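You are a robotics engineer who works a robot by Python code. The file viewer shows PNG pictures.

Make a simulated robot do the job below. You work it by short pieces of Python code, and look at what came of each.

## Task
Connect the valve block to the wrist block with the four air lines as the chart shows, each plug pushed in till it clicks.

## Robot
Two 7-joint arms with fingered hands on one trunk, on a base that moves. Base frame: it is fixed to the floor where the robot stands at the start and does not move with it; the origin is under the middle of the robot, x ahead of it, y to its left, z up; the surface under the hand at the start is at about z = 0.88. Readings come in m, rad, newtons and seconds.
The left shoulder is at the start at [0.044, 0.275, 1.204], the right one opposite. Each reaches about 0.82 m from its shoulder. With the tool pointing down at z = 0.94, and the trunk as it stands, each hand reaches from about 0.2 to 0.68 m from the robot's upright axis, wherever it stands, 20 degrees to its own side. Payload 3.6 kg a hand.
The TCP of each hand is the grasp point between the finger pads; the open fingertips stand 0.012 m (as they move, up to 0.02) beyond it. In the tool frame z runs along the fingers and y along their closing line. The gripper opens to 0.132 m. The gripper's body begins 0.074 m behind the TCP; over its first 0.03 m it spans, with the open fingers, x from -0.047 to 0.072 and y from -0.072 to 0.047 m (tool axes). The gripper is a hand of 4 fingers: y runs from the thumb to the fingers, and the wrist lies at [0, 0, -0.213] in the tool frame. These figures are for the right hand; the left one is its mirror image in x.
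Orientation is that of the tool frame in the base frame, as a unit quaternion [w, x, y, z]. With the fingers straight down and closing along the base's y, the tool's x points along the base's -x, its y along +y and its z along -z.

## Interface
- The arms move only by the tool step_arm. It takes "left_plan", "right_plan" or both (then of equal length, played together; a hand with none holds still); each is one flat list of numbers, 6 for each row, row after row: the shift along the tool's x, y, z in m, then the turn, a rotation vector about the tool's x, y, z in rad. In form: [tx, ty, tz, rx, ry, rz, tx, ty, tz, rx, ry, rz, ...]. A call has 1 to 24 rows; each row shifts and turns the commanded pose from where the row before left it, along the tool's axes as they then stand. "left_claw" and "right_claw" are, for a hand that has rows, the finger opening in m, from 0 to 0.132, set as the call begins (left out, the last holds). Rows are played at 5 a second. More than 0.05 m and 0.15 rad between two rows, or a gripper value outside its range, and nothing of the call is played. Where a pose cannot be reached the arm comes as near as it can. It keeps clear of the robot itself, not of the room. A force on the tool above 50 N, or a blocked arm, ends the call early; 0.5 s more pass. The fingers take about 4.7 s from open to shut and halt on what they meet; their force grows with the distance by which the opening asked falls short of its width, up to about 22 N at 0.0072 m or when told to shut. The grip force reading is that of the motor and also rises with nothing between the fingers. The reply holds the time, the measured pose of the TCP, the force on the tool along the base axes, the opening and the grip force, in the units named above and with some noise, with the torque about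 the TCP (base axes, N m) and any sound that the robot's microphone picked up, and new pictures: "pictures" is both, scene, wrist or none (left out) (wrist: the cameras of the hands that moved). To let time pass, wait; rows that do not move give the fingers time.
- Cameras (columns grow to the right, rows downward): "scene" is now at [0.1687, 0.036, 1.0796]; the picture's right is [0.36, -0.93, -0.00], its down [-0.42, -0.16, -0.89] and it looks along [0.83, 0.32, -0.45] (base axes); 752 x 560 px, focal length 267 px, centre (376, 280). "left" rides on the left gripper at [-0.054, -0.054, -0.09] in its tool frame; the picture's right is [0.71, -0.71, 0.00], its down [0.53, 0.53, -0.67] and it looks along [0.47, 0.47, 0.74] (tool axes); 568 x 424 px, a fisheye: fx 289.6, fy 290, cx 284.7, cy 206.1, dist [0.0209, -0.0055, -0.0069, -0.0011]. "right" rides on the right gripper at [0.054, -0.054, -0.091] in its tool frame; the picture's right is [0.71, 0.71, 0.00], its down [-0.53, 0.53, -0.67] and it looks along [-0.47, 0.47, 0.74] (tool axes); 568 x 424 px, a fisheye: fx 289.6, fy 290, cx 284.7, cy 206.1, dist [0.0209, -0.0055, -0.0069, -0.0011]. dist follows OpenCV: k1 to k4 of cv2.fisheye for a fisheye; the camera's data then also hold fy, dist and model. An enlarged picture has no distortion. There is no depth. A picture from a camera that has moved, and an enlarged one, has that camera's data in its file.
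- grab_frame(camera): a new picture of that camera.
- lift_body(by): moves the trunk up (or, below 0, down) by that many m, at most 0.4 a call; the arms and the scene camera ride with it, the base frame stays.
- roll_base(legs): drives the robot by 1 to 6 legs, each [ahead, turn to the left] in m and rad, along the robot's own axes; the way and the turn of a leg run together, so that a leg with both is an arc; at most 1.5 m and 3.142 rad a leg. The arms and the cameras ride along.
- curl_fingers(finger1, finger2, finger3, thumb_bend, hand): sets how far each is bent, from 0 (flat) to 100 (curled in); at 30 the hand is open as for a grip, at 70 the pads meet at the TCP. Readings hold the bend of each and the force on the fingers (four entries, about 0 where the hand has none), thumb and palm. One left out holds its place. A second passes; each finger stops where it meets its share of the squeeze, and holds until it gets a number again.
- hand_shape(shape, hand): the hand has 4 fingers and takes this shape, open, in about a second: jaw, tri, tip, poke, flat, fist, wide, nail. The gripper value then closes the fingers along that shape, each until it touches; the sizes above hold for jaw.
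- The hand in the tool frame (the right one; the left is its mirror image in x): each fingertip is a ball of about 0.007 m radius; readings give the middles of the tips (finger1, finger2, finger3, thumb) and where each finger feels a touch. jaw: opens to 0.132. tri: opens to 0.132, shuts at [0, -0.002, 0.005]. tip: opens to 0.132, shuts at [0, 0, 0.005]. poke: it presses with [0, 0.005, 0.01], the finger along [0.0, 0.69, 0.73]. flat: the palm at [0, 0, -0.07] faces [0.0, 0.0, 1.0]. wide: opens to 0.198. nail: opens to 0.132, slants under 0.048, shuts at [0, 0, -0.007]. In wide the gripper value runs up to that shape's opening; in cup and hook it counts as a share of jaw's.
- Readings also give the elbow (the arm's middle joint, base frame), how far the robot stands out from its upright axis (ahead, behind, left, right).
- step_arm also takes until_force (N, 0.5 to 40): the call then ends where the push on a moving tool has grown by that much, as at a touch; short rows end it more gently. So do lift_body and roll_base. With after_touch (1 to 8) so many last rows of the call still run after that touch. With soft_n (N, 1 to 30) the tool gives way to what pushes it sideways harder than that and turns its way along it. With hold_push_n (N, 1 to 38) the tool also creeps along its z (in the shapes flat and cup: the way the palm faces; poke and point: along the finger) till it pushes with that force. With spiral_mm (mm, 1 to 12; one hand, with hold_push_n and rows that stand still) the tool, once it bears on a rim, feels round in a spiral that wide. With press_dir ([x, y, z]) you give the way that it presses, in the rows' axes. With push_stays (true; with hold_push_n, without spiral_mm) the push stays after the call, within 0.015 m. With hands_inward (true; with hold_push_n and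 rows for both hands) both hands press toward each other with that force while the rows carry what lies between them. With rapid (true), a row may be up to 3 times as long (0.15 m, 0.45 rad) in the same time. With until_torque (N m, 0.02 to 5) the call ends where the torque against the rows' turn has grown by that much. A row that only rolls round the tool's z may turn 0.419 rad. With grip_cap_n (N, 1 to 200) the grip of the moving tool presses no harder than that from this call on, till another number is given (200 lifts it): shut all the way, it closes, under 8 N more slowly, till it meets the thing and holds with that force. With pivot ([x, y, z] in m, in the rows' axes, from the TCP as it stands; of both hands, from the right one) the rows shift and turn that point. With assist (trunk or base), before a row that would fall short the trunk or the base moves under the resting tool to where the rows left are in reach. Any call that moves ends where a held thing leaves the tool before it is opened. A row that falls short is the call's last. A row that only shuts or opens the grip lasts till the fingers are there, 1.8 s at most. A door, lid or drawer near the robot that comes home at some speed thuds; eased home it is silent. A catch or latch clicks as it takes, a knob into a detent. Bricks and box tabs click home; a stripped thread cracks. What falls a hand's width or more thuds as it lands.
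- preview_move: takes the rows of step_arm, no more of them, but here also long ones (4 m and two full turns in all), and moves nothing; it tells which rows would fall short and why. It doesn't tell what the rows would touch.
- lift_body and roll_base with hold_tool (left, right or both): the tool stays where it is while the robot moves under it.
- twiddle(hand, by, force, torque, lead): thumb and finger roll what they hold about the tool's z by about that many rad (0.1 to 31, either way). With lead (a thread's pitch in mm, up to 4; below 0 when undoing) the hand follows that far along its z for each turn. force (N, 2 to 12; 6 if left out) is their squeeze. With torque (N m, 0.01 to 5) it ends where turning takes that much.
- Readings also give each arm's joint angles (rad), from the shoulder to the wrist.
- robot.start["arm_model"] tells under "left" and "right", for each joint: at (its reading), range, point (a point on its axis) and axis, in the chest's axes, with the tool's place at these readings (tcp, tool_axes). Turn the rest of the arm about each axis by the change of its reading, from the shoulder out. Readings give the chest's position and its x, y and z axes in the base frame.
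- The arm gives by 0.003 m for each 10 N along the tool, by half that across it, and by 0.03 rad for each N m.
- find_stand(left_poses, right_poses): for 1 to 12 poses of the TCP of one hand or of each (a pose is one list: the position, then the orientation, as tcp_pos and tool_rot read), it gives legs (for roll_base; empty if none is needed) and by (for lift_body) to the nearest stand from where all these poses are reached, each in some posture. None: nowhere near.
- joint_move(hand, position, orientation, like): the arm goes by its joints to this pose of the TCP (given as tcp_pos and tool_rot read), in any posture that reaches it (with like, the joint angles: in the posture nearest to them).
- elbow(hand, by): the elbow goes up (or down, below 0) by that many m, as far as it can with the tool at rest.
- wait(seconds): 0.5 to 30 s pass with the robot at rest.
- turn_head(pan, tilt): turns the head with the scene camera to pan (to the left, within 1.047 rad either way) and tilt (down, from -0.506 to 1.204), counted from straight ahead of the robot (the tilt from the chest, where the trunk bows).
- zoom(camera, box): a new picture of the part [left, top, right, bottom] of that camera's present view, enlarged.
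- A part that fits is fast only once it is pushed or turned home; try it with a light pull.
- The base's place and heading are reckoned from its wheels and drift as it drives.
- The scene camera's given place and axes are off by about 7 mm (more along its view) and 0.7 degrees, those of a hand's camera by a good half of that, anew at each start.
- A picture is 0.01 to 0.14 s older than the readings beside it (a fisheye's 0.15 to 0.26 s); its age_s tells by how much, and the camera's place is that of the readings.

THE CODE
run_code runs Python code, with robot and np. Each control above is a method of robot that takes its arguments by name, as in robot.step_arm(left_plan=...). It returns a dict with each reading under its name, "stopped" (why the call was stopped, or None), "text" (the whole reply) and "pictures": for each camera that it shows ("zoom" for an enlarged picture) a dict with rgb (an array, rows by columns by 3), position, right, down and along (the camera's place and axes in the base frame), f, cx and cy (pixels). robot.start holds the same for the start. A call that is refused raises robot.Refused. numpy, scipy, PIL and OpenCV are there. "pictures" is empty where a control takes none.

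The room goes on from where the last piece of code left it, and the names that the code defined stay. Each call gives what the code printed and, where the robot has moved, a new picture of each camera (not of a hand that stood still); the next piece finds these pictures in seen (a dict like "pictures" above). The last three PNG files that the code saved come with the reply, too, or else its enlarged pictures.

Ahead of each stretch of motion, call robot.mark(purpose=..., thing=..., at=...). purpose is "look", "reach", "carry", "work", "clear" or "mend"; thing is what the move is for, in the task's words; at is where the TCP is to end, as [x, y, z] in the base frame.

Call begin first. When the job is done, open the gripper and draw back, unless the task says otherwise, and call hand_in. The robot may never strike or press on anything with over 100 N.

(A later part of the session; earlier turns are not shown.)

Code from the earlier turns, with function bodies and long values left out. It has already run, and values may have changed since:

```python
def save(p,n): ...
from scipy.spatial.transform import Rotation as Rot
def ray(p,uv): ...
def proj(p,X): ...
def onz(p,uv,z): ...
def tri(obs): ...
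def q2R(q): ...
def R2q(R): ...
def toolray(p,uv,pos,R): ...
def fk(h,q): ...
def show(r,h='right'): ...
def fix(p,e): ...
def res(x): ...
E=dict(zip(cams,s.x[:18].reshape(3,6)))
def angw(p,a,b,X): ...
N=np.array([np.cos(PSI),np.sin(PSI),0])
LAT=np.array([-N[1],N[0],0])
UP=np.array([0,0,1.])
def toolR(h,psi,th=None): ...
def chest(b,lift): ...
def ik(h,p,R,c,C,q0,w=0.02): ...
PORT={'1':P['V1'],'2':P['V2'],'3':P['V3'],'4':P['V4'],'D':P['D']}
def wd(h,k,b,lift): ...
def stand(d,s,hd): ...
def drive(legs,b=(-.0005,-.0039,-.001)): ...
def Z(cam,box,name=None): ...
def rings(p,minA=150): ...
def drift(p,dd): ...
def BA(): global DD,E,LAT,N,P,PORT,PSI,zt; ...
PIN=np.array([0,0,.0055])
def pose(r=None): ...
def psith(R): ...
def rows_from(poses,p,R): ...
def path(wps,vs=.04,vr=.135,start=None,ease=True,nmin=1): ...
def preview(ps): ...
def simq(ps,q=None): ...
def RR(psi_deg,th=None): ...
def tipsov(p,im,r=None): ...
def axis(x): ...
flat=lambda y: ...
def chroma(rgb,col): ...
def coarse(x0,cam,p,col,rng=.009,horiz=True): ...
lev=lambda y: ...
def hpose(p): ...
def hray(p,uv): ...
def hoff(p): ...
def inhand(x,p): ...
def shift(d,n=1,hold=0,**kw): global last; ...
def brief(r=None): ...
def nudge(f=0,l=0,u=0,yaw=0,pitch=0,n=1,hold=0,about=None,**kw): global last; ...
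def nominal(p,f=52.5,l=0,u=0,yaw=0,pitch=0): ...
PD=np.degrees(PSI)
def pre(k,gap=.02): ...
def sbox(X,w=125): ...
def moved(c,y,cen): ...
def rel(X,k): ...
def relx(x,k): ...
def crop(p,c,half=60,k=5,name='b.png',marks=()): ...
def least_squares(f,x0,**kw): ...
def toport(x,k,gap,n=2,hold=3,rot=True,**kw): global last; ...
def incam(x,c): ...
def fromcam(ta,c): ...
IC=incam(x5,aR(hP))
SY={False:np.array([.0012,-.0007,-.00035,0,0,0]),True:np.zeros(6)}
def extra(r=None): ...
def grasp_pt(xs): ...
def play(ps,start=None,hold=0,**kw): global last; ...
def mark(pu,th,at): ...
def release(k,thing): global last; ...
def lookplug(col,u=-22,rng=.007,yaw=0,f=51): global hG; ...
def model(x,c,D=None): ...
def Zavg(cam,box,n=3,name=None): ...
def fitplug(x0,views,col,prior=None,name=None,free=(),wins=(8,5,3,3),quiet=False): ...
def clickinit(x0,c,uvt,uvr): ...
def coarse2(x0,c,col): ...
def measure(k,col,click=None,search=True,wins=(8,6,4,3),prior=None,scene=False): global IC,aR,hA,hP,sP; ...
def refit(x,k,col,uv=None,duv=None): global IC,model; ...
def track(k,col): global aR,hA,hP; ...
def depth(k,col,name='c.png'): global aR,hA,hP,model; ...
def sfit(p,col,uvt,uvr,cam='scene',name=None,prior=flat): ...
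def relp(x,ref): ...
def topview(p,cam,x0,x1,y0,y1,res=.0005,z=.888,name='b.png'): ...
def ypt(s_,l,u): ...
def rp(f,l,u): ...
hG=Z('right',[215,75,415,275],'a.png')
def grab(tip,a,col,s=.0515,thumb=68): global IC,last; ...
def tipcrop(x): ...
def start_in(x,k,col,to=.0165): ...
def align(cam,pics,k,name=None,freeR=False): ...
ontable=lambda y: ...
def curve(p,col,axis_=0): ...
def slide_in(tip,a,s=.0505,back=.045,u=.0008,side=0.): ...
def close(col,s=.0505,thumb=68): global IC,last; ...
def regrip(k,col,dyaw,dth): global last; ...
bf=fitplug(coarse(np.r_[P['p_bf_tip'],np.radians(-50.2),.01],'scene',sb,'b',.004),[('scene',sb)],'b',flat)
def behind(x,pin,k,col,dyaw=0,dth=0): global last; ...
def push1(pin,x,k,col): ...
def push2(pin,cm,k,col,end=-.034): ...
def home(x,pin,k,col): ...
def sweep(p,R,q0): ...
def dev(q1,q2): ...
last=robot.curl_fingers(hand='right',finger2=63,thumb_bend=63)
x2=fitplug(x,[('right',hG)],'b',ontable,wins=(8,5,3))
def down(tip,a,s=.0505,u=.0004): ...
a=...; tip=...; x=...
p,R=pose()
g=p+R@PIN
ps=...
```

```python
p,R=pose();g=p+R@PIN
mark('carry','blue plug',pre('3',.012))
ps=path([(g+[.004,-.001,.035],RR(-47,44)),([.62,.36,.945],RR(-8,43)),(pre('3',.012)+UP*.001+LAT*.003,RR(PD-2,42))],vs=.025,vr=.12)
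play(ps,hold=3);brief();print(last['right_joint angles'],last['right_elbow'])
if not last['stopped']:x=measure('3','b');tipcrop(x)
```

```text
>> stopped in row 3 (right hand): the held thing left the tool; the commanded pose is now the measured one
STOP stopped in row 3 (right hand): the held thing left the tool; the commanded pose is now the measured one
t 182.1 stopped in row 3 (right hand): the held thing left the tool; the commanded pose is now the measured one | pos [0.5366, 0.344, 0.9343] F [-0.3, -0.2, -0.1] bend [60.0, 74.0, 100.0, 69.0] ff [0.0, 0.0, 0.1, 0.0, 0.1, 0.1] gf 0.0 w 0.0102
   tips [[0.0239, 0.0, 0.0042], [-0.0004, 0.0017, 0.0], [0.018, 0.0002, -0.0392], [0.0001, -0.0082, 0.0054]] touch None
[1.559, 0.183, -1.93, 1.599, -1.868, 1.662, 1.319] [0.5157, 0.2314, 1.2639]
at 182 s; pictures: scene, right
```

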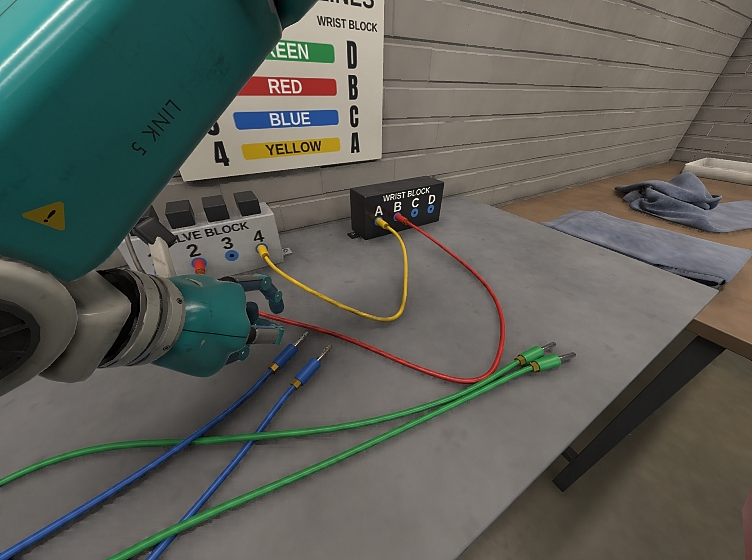

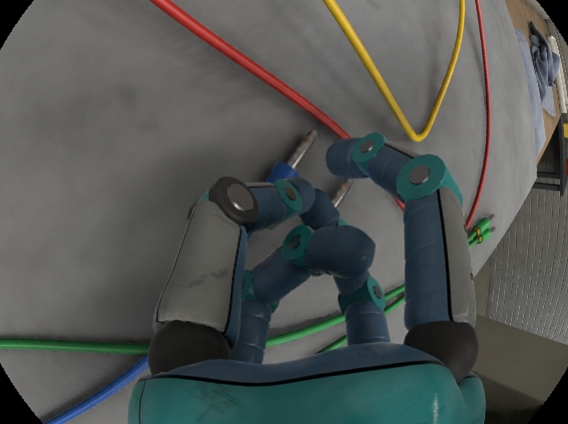

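```python
sb=Z('scene',[240,315,365,408],'b.png')
x0=bf.copy();x0[3]=np.radians(-48);x0[:3]+=[.001,0,0]
bf=fitplug(coarse(x0,'scene',sb,'b',.006),[('scene',sb)],'b',flat,wins=(14,8,5,3))
gp,psi=grasp_pt(bf);gp[:2]+=[-.001,.0025];print(gp,psi)
mark('mend','blue plug',gp)
last=robot.curl_fingers(hand='right',finger2=64,thumb_bend=64)
play(path([(gp+UP*.022,RR(psi))],vs=.02),hold=2);brief()
x,tip,a=lookplug('b')
```

```text
fit tip [0.5601 0.3011 0.89  ] yaw -48.53 pitch 0.53 n [68] med 0.31 sd mm [0.07 0.05 0.05] {}
[0.5265 0.338  0.889 ] -48.53318768957221
t 184.1 None | pos [0.5237, 0.3405, 0.9154] F [-0.25, 0.21, 0.13] bend [60.0, 64.0, 100.0, 64.0] ff [0.0, 0.0, 0.0, 0.0, 0.0, 0.1] gf 0.1 w 0.0141
   tips [[0.0239, 0.0, 0.0042], [0.0001, 0.0156, 0.0049], [0.018, 0.0002, -0.0392], [0.0003, -0.0168, 0.0047]] touch None
fit tip [0.5595 0.3006 0.8883] yaw -49.51 pitch 0.64 n [45] med 0.14 sd mm [0.06 0.16 0.24] {}
in hand (fwd,left,up) mm: tip [ 50.2   0.  -23.5] at pinch [  0.    0.8 -24.1] yaw -0.9 pitch 0.7
at 184 s; pictures: scene, right, b.png, a.png, c.png
```

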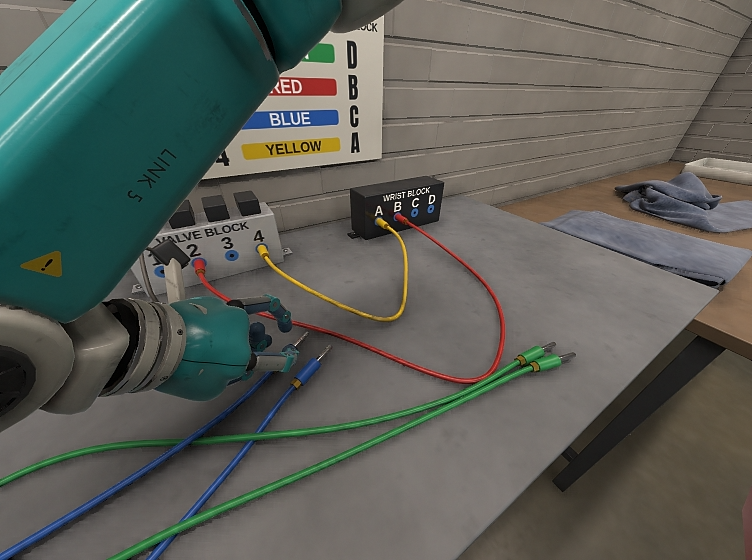

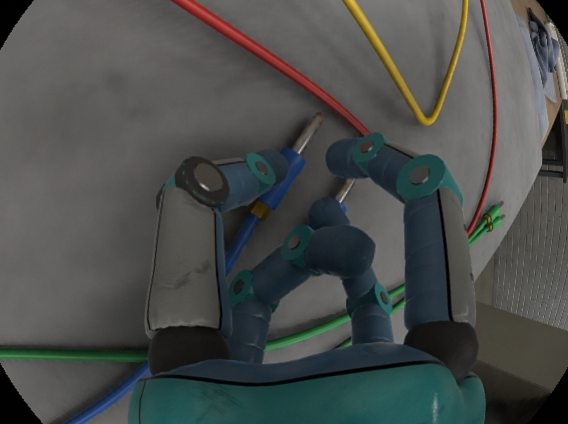

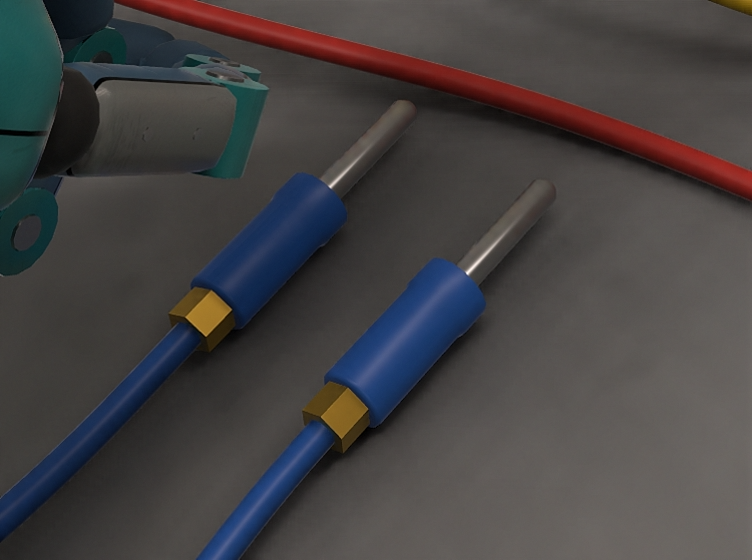

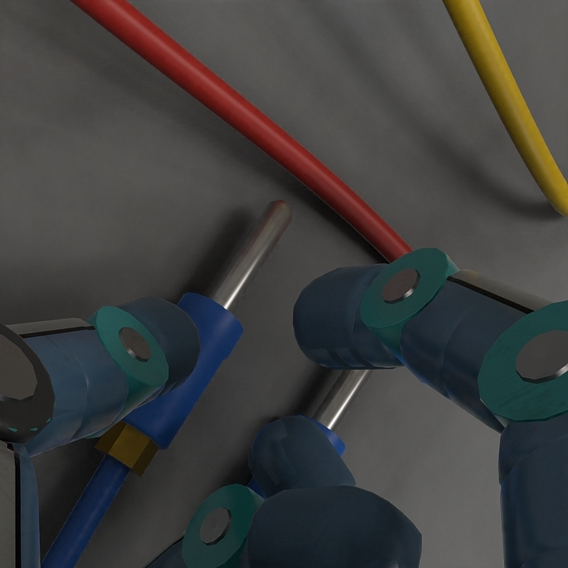

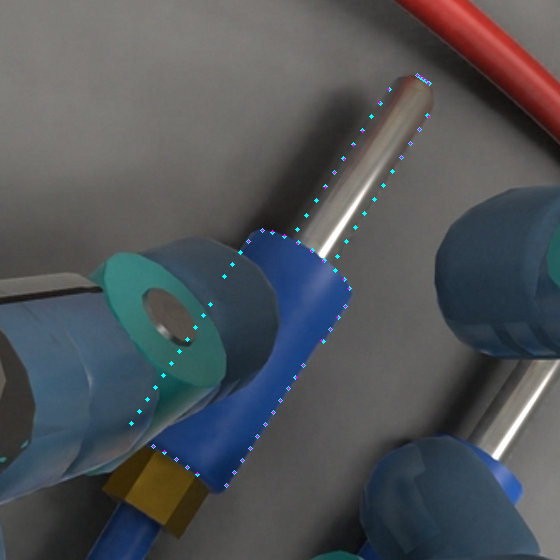

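```python
def held(col,s=.0505,prior=lev):
    global IC
    h=Z('right',[260,70,420,230],'a.png');c_=fix(h,E['right'])
    x=fitplug(coarse2(nominal(h,s*1e3,-1,-1),c_,col),[('right',h)],col,prior,name='c.png',wins=(10,6,4,3));inhand(x,h);IC=incam(x,c_)
def seat(col,d=2.2):
    nudge(u=-d,n=2,hold=2);brief();held(col)
if down(tip,a,u=.001):
    close('b');seat('b')
```

```text
t 185.8 None | pos [0.5232, 0.3414, 0.8938] F [0.46, 0.84, 2.57] bend [60.0, 64.0, 100.0, 64.0] ff [0.0, 1.5, 0.0, 0.0, 0.0, 0.0] gf 0.9 w 0.0141
   tips [[0.0239, 0.0, 0.0042], [0.001, 0.0176, 0.0047], [0.018, 0.0002, -0.0392], [0.0003, -0.0168, 0.0047]] touch [None, [-0.0048, 0.035, -0.003], None, None]
at 186 s; pictures: scene, right
```

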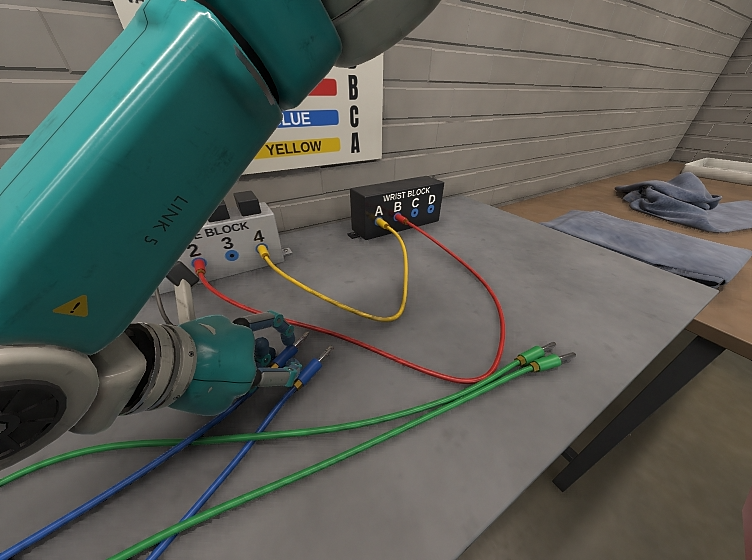

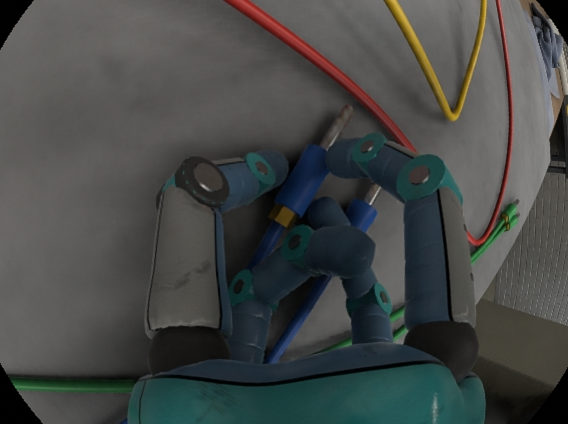

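```python
nudge(l=7,u=.5,n=2,hold=2);brief()
x,tip,a=lookplug('b',u=-1,rng=.005)
if last['right_mean force'][2]<1.2:
    close('b');seat('b')
```

```text
t 186.9 None | pos [0.5289, 0.3467, 0.8926] F [0.56, -0.2, -0.15] bend [60.0, 64.0, 100.0, 64.0] ff [0.1, 0.1, 0.0, 0.0, 0.0, 0.0] gf 0.1 w 0.0141
   tips [[0.0239, 0.0, 0.0042], [-0.0003, 0.0167, 0.0059], [0.018, 0.0002, -0.0392], [0.0003, -0.0168, 0.0047]] touch None
fit tip [0.5658 0.3046 0.8889] yaw -48.26 pitch 0.64 n [53] med 0.24 sd mm [0.05 0.13 0.16] {}
in hand (fwd,left,up) mm: tip [50.9 -0.7 -0.3] at pinch [ 0.  -1.5 -0.9] yaw 0.9 pitch 0.7
t 188.9 None | pos [0.5287, 0.3461, 0.8931] F [0.23, 0.6, 1.98] bend [60.0, 65.0, 100.0, 68.0] ff [0.0, 7.1, 0.0, 0.1, 7.8, 0.0] gf 7.9 w 0.0101
   tips [[0.0239, 0.0, 0.0042], [0.0, 0.0129, 0.0061], [0.018, 0.0002, -0.0392], [0.0006, -0.0089, 0.0056]] touch [None, [-0.0008, 0.0087, 0.0071], None, [-0.0005, -0.0049, 0.0061]]
fit tip [0.5678 0.3062 0.8894] yaw -45.77 pitch 0.61 n [48] med 0.27 sd mm [0.04 0.11 0.14] {}
in hand (fwd,left,up) mm: tip [51.1  1.8 -0.4] at pinch [ 0.  -1.2 -0.9] yaw 3.4 pitch 0.6
t 190.2 None | pos [0.5292, 0.3468, 0.8923] F [-0.54, -1.01, 5.87] bend [60.0, 68.0, 100.0, 67.0] ff [0.0, 5.5, 0.1, 0.0, 5.7, 0.1] gf 5.8 w 0.0121
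   tips [[0.0239, 0.0, 0.0042], [-0.0007, 0.0095, 0.0052], [0.018, 0.0002, -0.0392], [0.0005, -0.0132, 0.0056]] touch [None, [-0.0001, 0.0064, 0.0054], None, [-0.0011, -0.0104, 0.0092]]
fit tip [0.5692 0.3063 0.8877] yaw -47.63 pitch 0.65 n [49] med 0.23 sd mm [0.04 0.11 0.14] {}
in hand (fwd,left,up) mm: tip [51.2  3.6  0.4] at pinch [ 0.   2.2 -0.2] yaw 1.5 pitch 0.6
at 190 s; pictures: scene, right, a.png, c.png
```

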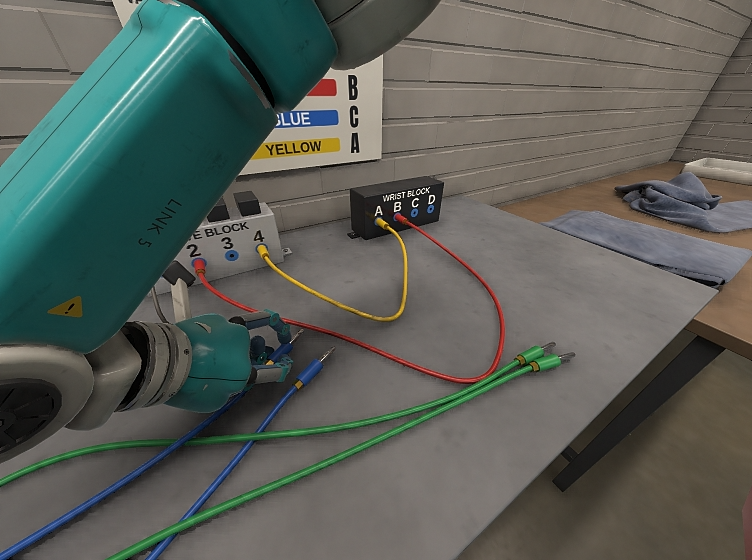

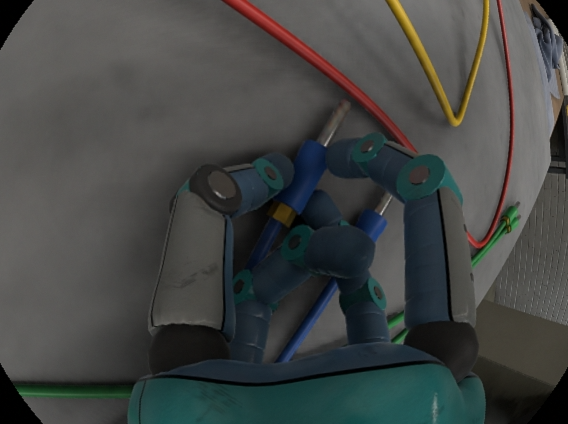

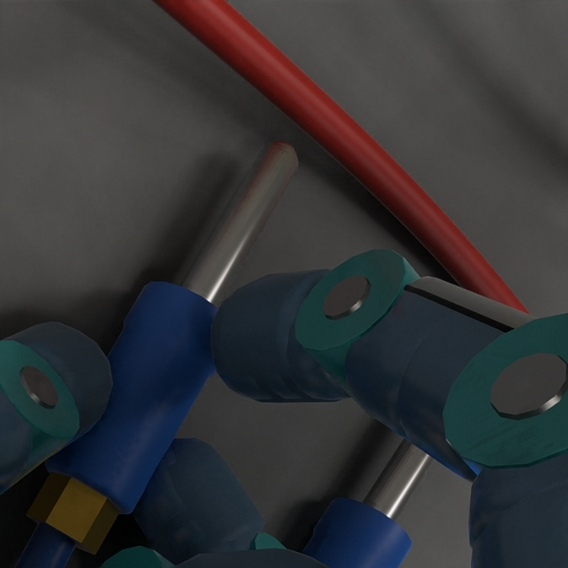

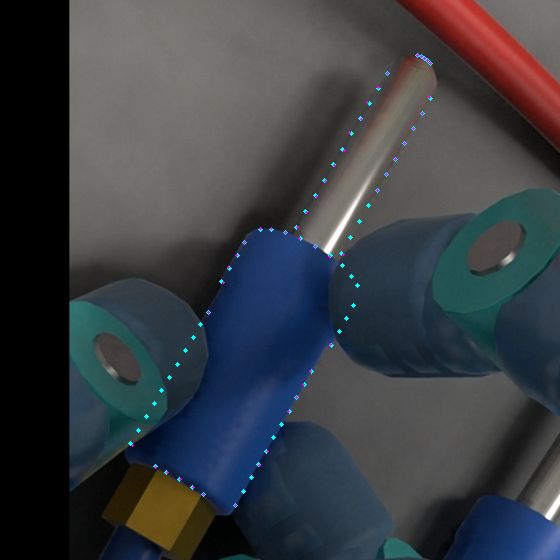

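```python
def carry(wps,pressed=.0015,vs=.025,vr=.115):
    p,R=pose();p=p-UP*pressed
    ps=[(p+UP*.004,R),(p+UP*.012,R)]+path(wps,vs=vs,vr=vr,start=(p+UP*.012,R))
    pv=preview(ps).split('\n')[0];print(len(ps),pv)
    if pv.startswith('every'):play(ps,start=(p,R),hold=3);brief();print(last['right_joint angles'],last['right_elbow'])
    return pv.startswith('every') and not last['stopped']
p,R=pose();g=p+R@PIN
mark('carry','blue plug',pre('3',.012))
if carry([(g+[.008,0,.04],RR(-43,44)),([.62,.365,.945],RR(-6,43)),(pre('3',.012)+UP*.001,RR(PD+2,42))]):
    x=measure('3','b');tipcrop(x)
```

```text
14 every row is in reach
t 193.7 None | pos [0.692, 0.3818, 0.9238] F [0.19, 0.14, -0.42] bend [60.0, 68.0, 100.0, 68.0] ff [0.0, 4.1, 0.1, 0.1, 4.3, 0.0] gf 4.4 w 0.0122
   tips [[0.0239, 0.0, 0.0042], [-0.0007, 0.0095, 0.0052], [0.018, 0.0002, -0.0392], [-0.0004, -0.0127, 0.0073]] touch [None, [0.0, 0.0055, 0.0068], None, [-0.0006, -0.0083, 0.0062]]
[1.621, 0.436, -2.164, 1.571, -2.433, 0.918, 0.649] [0.5441, 0.1624, 1.3028]
align right [ 1.21 -0.08  0.7 ] [ 0.05 -0.2  -0.13] n [111] med 0.12
fit tip [0.7476 0.3908 0.9211] yaw 6.75 pitch 3.82 n [49] med 0.29 sd mm [0.11 0.07 0.14] {}
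  rel port (fwd,left,up) mm [-11.37  -2.42  -0.65] yaw -3.1 pitch 3.8
in hand (fwd,left,up) mm: tip [51.2 -2.2  3.2] at pinch [ 0.   1.9 -2. ] yaw -4.5 pitch 5.8
at 194 s; pictures: scene, right, a.png, c.png, b.png
```

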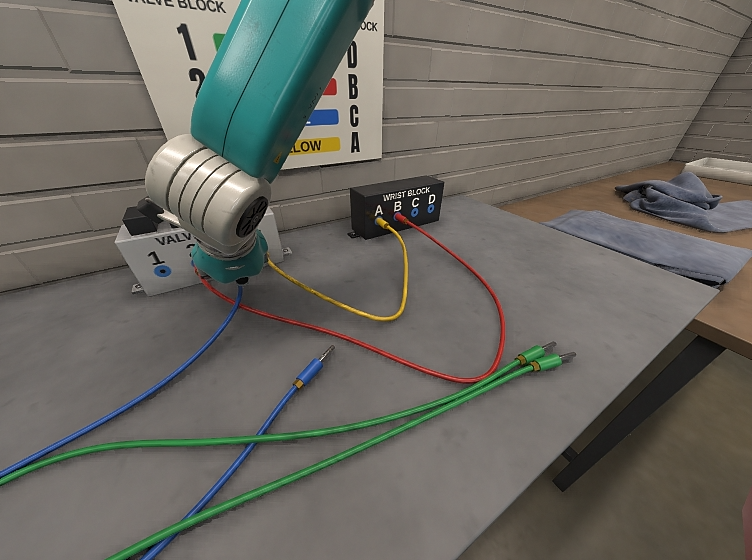

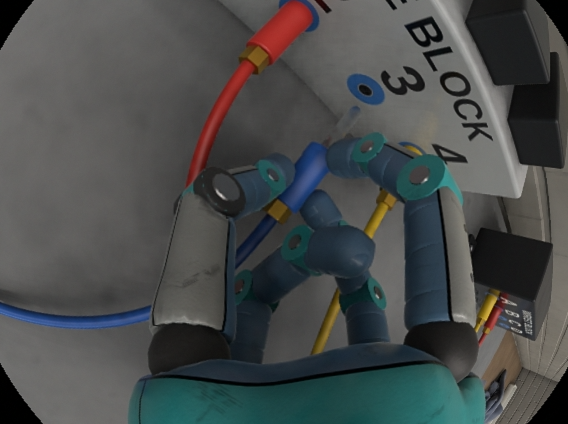

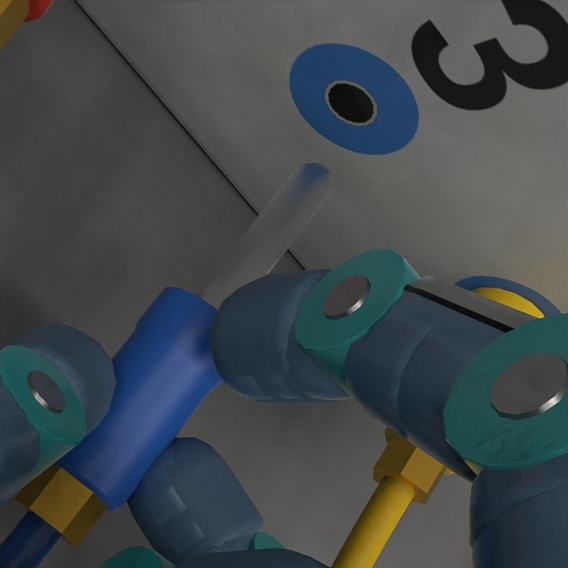

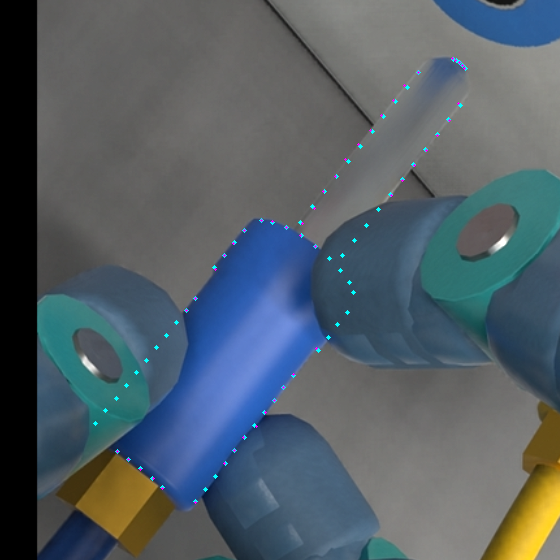

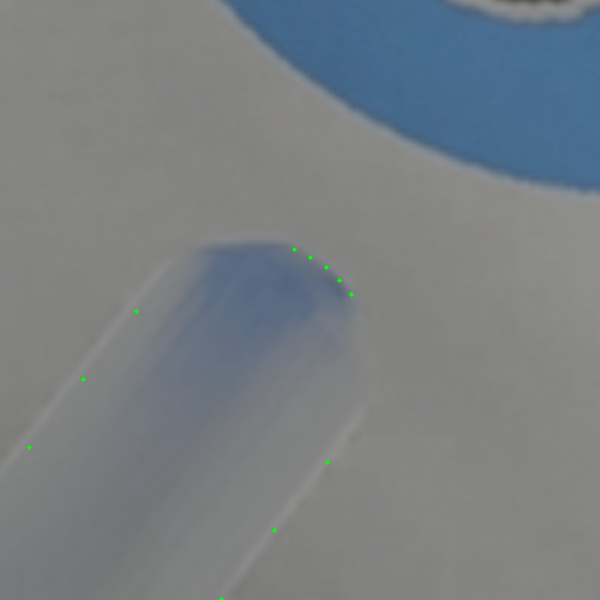

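```python
mark('work','blue plug into valve port 3',PORT['3']-N*.04)
xx=x.copy();xx[4]*=.75
toport(xx,'3',.0025,n=3);brief();x=track('3','b')
```

```text
t 195.4 None | pos [0.7003, 0.3825, 0.9285] F [-0.07, 0.19, -0.24] bend [60.0, 68.0, 100.0, 68.0] ff [0.1, 4.4, 0.0, 0.0, 4.3, 0.0] gf 3.9 w 0.0122
   tips [[0.0239, 0.0, 0.0042], [-0.0007, 0.0095, 0.0052], [0.018, 0.0002, -0.0392], [-0.0004, -0.0127, 0.0073]] touch [None, [-0.0008, 0.006, 0.0065], None, [-0.0009, -0.008, 0.0074]]
align right [ 1.22  1.07 -0.15] [ 0.07 -0.14 -0.17] n [90] med 0.03
fit tip [0.756  0.3949 0.923 ] yaw 9.68 pitch 1.28 n [46] med 0.44 sd mm [0.11 0.06 0.14] {}
  rel port (fwd,left,up) mm [-2.37  0.17  1.25] yaw -0.2 pitch 1.3
in hand (fwd,left,up) mm: tip [51.1 -2.3  3.4] at pinch [ 0.   2.  -1.8] yaw -4.7 pitch 5.8
at 196 s; pictures: scene, right, a.png, c.png, b.png
```

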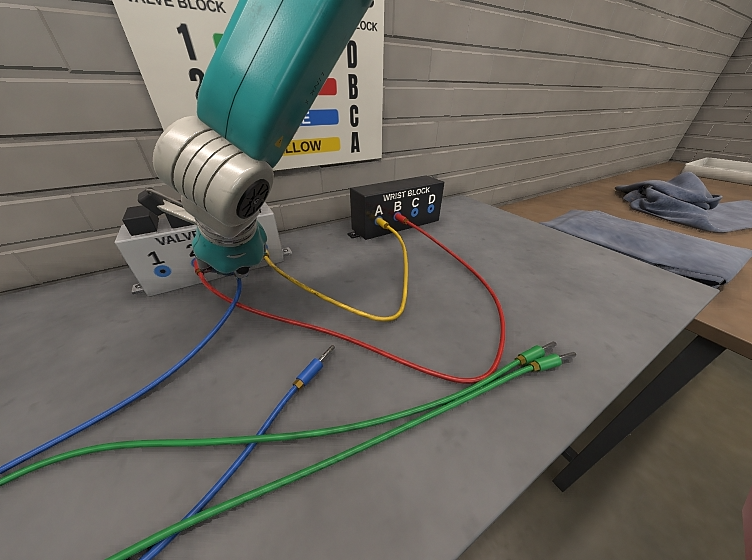

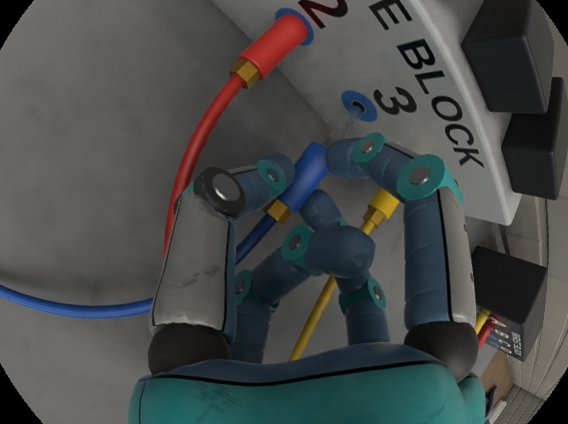

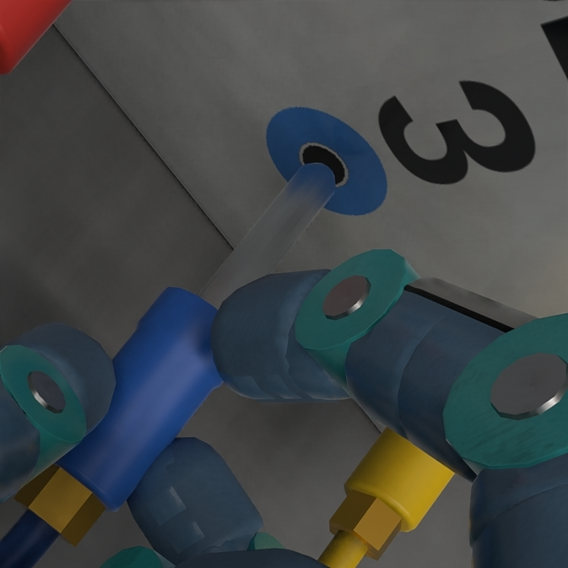

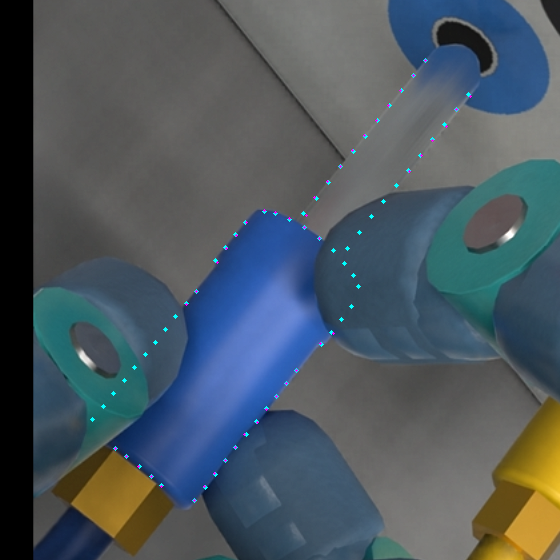

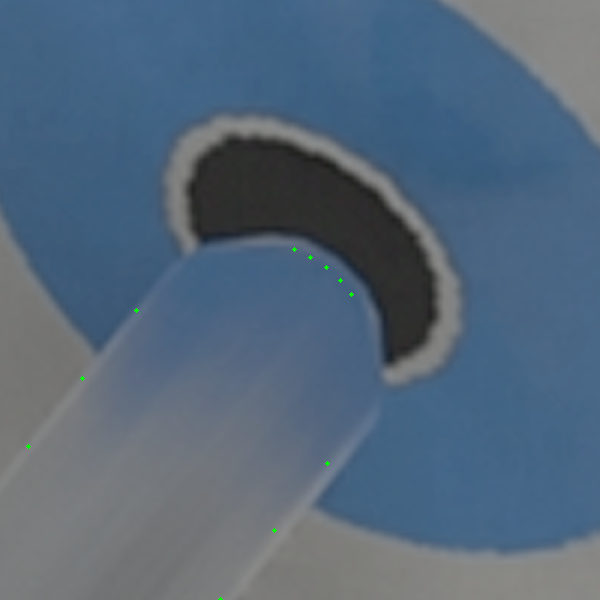

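```python
import inspect
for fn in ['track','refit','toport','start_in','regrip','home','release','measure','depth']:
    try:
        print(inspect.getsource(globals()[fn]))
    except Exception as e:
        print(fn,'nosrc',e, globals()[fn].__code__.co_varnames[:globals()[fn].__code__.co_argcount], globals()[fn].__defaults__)
x=track('3','b')
```

```text
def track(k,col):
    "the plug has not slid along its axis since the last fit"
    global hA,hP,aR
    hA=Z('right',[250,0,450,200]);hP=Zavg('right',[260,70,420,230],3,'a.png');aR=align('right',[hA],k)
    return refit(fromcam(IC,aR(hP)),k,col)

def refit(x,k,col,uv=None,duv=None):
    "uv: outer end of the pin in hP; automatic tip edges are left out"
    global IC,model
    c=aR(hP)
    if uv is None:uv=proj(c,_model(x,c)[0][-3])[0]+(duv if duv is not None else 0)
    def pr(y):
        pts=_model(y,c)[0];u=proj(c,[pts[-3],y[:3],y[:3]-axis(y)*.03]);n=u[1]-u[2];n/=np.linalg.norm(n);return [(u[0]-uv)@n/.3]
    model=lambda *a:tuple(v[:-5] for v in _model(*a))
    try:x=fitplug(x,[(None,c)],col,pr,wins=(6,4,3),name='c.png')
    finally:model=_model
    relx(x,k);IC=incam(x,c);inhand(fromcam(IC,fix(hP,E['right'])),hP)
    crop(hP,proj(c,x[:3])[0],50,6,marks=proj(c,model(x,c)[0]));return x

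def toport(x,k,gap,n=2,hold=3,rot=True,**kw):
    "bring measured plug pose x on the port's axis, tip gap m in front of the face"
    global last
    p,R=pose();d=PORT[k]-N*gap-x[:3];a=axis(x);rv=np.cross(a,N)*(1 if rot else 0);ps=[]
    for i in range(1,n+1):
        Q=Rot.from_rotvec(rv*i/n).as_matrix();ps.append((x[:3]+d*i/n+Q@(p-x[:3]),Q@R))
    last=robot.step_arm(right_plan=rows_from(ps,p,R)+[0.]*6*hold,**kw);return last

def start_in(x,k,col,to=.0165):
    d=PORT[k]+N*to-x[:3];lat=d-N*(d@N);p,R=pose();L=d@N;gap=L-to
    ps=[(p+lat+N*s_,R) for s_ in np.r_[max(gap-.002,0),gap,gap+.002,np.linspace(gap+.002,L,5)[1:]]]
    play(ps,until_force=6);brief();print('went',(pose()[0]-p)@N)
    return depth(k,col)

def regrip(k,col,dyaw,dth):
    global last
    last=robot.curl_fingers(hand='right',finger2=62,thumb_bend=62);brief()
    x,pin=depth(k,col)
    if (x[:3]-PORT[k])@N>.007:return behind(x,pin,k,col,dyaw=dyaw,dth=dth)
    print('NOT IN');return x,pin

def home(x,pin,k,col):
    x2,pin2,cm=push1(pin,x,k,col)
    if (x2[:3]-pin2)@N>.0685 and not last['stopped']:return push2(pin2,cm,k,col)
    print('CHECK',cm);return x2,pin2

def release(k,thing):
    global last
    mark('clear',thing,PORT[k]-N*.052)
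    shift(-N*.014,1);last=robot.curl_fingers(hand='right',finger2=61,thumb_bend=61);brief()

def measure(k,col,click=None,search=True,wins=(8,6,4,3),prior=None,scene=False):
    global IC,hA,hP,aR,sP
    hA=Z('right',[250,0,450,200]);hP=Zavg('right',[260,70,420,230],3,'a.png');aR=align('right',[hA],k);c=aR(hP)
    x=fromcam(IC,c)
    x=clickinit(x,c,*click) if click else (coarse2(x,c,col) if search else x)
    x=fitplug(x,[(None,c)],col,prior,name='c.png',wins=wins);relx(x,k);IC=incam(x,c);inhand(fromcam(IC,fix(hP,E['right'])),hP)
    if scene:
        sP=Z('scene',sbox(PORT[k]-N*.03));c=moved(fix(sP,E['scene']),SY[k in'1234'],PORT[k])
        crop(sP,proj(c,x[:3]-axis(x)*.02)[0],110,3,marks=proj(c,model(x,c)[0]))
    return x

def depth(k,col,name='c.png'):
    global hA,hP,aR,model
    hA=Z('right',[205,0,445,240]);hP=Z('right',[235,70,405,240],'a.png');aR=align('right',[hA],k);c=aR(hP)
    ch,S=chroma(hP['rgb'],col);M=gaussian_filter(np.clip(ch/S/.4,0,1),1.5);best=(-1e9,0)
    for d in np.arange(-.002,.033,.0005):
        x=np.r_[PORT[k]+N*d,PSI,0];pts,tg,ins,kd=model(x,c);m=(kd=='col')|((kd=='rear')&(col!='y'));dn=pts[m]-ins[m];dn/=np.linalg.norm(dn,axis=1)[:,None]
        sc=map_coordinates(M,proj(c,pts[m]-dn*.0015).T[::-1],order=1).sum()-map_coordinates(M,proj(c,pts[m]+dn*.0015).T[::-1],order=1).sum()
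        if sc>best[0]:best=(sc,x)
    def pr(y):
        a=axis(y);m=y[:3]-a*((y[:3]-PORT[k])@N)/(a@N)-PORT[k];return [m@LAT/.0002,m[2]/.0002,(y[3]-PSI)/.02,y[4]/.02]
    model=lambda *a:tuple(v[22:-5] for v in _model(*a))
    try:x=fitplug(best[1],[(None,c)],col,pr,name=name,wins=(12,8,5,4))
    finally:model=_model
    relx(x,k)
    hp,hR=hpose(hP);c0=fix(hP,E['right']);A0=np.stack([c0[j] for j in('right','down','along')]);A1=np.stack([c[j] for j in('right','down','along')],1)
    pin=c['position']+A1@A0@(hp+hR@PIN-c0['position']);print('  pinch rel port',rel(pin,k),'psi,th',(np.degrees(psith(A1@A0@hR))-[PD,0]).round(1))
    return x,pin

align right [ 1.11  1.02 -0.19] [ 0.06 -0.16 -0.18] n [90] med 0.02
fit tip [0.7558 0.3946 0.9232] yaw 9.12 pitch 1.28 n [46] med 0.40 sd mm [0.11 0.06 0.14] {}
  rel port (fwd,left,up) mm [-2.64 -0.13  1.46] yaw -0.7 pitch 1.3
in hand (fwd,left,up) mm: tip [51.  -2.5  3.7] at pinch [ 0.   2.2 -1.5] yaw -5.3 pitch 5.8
at 198 s; pictures: a.png, c.png, b.png
```

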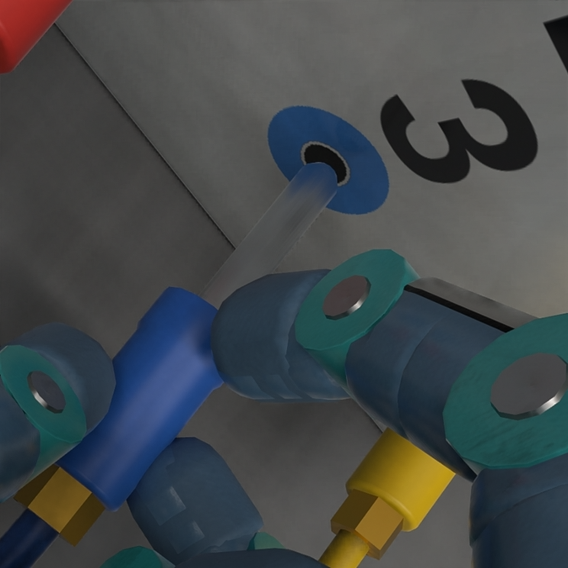

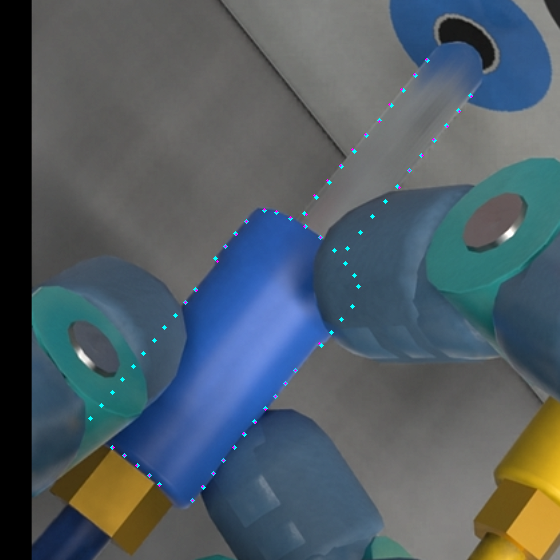

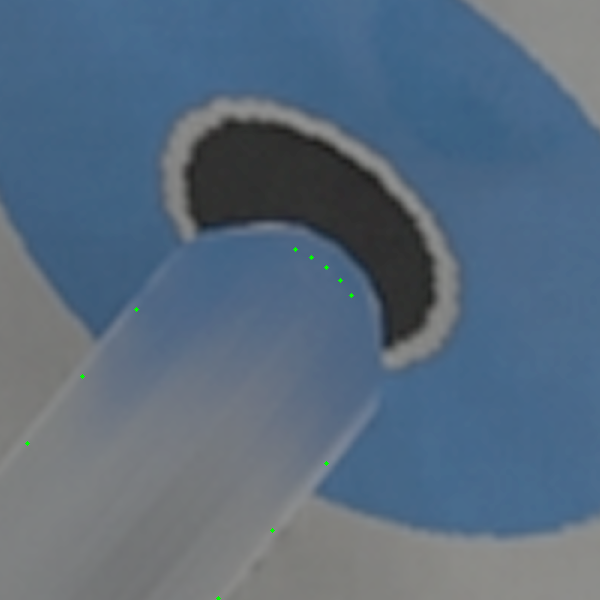

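```python
x=refit(x,'3','b',duv=np.array([2.2,-2.6]))
sP=Z('scene',sbox(PORT['3']-N*.03));c=moved(fix(sP,E['scene']),SY[True],PORT['3'])
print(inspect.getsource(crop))
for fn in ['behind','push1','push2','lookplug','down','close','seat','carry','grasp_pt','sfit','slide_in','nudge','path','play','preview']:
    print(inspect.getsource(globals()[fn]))
```

```text
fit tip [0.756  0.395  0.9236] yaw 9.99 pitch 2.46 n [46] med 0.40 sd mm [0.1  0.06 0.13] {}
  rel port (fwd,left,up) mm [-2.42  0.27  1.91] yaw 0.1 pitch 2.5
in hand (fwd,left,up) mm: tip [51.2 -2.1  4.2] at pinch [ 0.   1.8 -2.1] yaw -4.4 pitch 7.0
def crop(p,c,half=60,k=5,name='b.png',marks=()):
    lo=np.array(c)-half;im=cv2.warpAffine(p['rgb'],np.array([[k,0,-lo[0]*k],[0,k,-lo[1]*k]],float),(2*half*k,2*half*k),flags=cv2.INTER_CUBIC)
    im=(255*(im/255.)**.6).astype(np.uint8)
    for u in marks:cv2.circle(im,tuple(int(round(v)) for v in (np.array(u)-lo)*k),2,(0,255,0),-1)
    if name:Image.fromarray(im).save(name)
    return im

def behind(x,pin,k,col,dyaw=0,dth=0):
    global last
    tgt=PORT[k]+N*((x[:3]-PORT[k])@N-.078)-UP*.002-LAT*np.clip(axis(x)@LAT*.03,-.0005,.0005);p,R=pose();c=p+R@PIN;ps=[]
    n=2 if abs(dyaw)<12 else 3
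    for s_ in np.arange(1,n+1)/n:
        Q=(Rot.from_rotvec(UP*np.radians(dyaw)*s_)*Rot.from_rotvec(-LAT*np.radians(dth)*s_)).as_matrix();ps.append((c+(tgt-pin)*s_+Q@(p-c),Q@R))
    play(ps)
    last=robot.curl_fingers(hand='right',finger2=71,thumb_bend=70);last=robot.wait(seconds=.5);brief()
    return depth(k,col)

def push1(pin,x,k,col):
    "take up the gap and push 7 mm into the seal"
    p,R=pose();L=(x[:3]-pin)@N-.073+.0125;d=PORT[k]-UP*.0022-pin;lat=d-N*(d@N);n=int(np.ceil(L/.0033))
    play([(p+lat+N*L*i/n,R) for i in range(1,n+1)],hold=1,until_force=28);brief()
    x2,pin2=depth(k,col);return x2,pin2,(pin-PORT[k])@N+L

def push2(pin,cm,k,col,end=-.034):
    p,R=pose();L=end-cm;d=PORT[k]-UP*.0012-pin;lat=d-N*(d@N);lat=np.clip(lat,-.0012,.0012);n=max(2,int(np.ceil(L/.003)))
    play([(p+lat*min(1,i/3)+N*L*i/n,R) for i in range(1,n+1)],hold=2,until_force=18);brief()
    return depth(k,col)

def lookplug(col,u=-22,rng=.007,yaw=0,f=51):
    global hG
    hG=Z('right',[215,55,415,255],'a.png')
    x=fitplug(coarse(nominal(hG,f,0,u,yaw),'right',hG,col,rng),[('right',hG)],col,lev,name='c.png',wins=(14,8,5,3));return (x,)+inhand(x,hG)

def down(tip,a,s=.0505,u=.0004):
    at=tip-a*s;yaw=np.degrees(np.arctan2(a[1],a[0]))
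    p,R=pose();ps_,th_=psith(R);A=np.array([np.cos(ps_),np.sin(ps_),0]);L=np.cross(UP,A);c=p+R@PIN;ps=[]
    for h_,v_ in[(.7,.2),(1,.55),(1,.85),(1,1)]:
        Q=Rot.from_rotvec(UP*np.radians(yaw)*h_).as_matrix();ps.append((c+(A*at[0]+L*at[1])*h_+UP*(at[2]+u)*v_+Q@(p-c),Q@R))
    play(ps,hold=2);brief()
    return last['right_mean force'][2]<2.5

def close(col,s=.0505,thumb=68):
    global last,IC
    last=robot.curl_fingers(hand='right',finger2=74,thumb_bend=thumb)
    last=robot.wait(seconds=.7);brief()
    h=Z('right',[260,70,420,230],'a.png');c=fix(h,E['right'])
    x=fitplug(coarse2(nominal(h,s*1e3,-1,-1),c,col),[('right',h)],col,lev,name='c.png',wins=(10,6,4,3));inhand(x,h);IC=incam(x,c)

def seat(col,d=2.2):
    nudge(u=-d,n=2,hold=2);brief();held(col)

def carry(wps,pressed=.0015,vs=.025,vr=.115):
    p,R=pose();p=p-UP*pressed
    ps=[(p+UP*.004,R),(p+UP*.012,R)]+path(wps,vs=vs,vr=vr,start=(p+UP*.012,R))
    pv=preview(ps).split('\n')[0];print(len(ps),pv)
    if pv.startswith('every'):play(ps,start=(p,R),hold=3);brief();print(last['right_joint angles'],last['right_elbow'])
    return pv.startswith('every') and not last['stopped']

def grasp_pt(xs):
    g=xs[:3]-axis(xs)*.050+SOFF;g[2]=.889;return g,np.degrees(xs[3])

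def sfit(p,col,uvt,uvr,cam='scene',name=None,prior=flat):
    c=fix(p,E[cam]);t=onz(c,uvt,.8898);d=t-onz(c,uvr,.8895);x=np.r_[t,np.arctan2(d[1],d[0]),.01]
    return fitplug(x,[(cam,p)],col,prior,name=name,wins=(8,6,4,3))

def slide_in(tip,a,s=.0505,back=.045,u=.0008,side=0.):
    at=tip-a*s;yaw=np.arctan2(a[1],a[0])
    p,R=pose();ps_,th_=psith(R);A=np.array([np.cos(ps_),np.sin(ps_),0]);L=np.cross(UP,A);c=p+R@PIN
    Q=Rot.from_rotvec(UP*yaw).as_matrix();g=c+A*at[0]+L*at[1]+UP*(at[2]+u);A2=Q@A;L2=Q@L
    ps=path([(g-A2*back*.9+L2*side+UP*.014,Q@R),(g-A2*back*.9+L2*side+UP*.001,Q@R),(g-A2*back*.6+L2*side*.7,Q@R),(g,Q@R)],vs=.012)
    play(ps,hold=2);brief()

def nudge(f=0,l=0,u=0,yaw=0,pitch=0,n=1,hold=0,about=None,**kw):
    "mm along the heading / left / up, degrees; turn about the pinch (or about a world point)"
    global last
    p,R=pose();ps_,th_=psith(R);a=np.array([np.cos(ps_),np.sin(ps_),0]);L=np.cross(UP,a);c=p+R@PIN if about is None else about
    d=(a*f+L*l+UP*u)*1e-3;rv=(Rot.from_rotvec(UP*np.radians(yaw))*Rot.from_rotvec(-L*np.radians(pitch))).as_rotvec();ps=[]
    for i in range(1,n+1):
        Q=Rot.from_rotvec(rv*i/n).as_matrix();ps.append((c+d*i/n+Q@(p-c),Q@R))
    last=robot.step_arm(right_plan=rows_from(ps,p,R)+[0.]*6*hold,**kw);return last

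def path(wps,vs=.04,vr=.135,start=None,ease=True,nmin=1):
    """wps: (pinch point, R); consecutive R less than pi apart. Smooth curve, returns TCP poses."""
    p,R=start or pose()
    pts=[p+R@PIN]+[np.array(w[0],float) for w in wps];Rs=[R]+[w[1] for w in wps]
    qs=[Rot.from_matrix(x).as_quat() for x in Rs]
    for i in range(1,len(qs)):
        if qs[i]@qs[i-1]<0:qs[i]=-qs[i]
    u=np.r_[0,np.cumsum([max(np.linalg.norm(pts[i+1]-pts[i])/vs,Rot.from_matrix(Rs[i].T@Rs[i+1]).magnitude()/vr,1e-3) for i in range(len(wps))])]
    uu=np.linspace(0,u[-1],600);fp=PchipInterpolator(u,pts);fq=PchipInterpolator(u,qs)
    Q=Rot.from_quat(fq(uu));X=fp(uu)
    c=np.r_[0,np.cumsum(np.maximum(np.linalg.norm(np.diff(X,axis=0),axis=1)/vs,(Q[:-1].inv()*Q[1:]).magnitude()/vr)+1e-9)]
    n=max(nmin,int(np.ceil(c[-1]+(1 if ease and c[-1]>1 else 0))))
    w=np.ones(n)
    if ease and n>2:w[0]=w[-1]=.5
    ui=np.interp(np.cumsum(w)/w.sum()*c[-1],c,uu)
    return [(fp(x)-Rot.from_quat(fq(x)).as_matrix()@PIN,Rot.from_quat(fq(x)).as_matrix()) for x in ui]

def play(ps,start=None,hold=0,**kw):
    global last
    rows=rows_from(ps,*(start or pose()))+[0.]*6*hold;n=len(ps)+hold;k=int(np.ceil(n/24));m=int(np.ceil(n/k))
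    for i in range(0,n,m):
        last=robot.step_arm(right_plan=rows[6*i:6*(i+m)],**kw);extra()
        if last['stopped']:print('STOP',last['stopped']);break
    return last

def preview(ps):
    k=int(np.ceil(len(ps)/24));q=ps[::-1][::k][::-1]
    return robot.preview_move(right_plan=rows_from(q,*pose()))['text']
at 198 s; pictures: c.png, b.png
```

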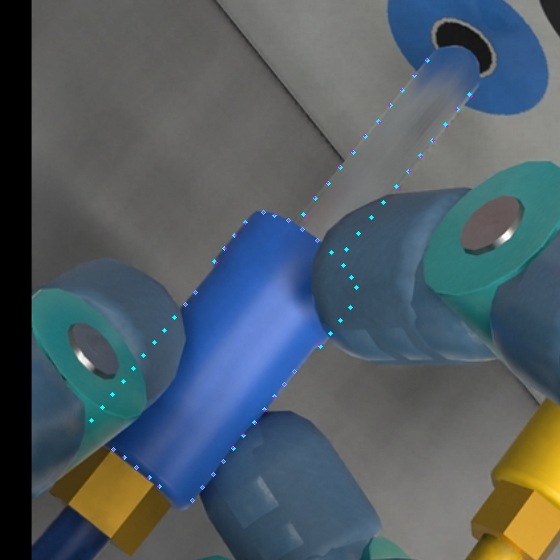

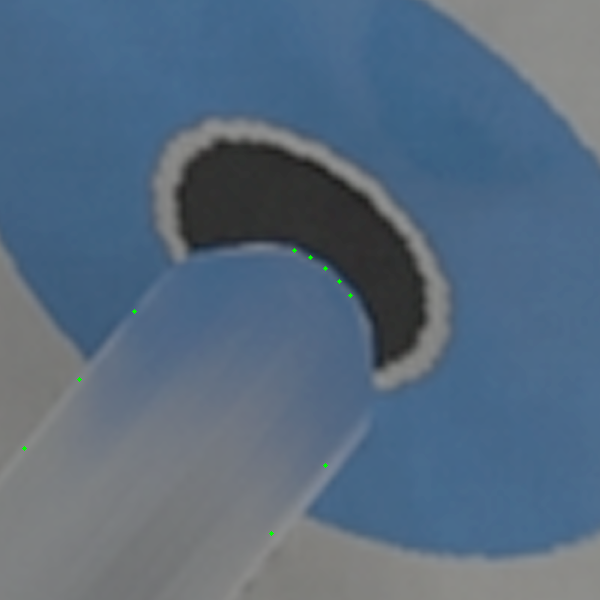

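```python
toport(x,'3',.0015,n=1,rot=False);brief()
x=track('3','b')
```

```text
t 199.0 None | pos [0.7002, 0.3825, 0.9263] F [0.59, -0.16, -0.15] bend [60.0, 68.0, 100.0, 68.0] ff [0.1, 4.1, 0.0, 0.0, 4.3, 0.1] gf 3.9 w 0.0122
   tips [[0.0239, 0.0, 0.0042], [-0.0007, 0.0095, 0.0052], [0.018, 0.0002, -0.0392], [-0.0004, -0.0127, 0.0073]] touch [None, [-0.0018, 0.0062, 0.0073], None, [-0.001, -0.0075, 0.0076]]
align right [-0.63 -1.11 -0.68] [ 0.04 -0.15 -0.14] n [90] med 0.05
fit tip [0.7565 0.3943 0.9223] yaw 9.49 pitch 2.62 n [46] med 0.43 sd mm [0.11 0.06 0.13] {}
  rel port (fwd,left,up) mm [-2.04 -0.54  0.57] yaw -0.3 pitch 2.6
in hand (fwd,left,up) mm: tip [51.1 -2.5  4.4] at pinch [ 0.   1.9 -2. ] yaw -4.9 pitch 7.1
at 199 s; pictures: scene, a.png, c.png, b.png
```

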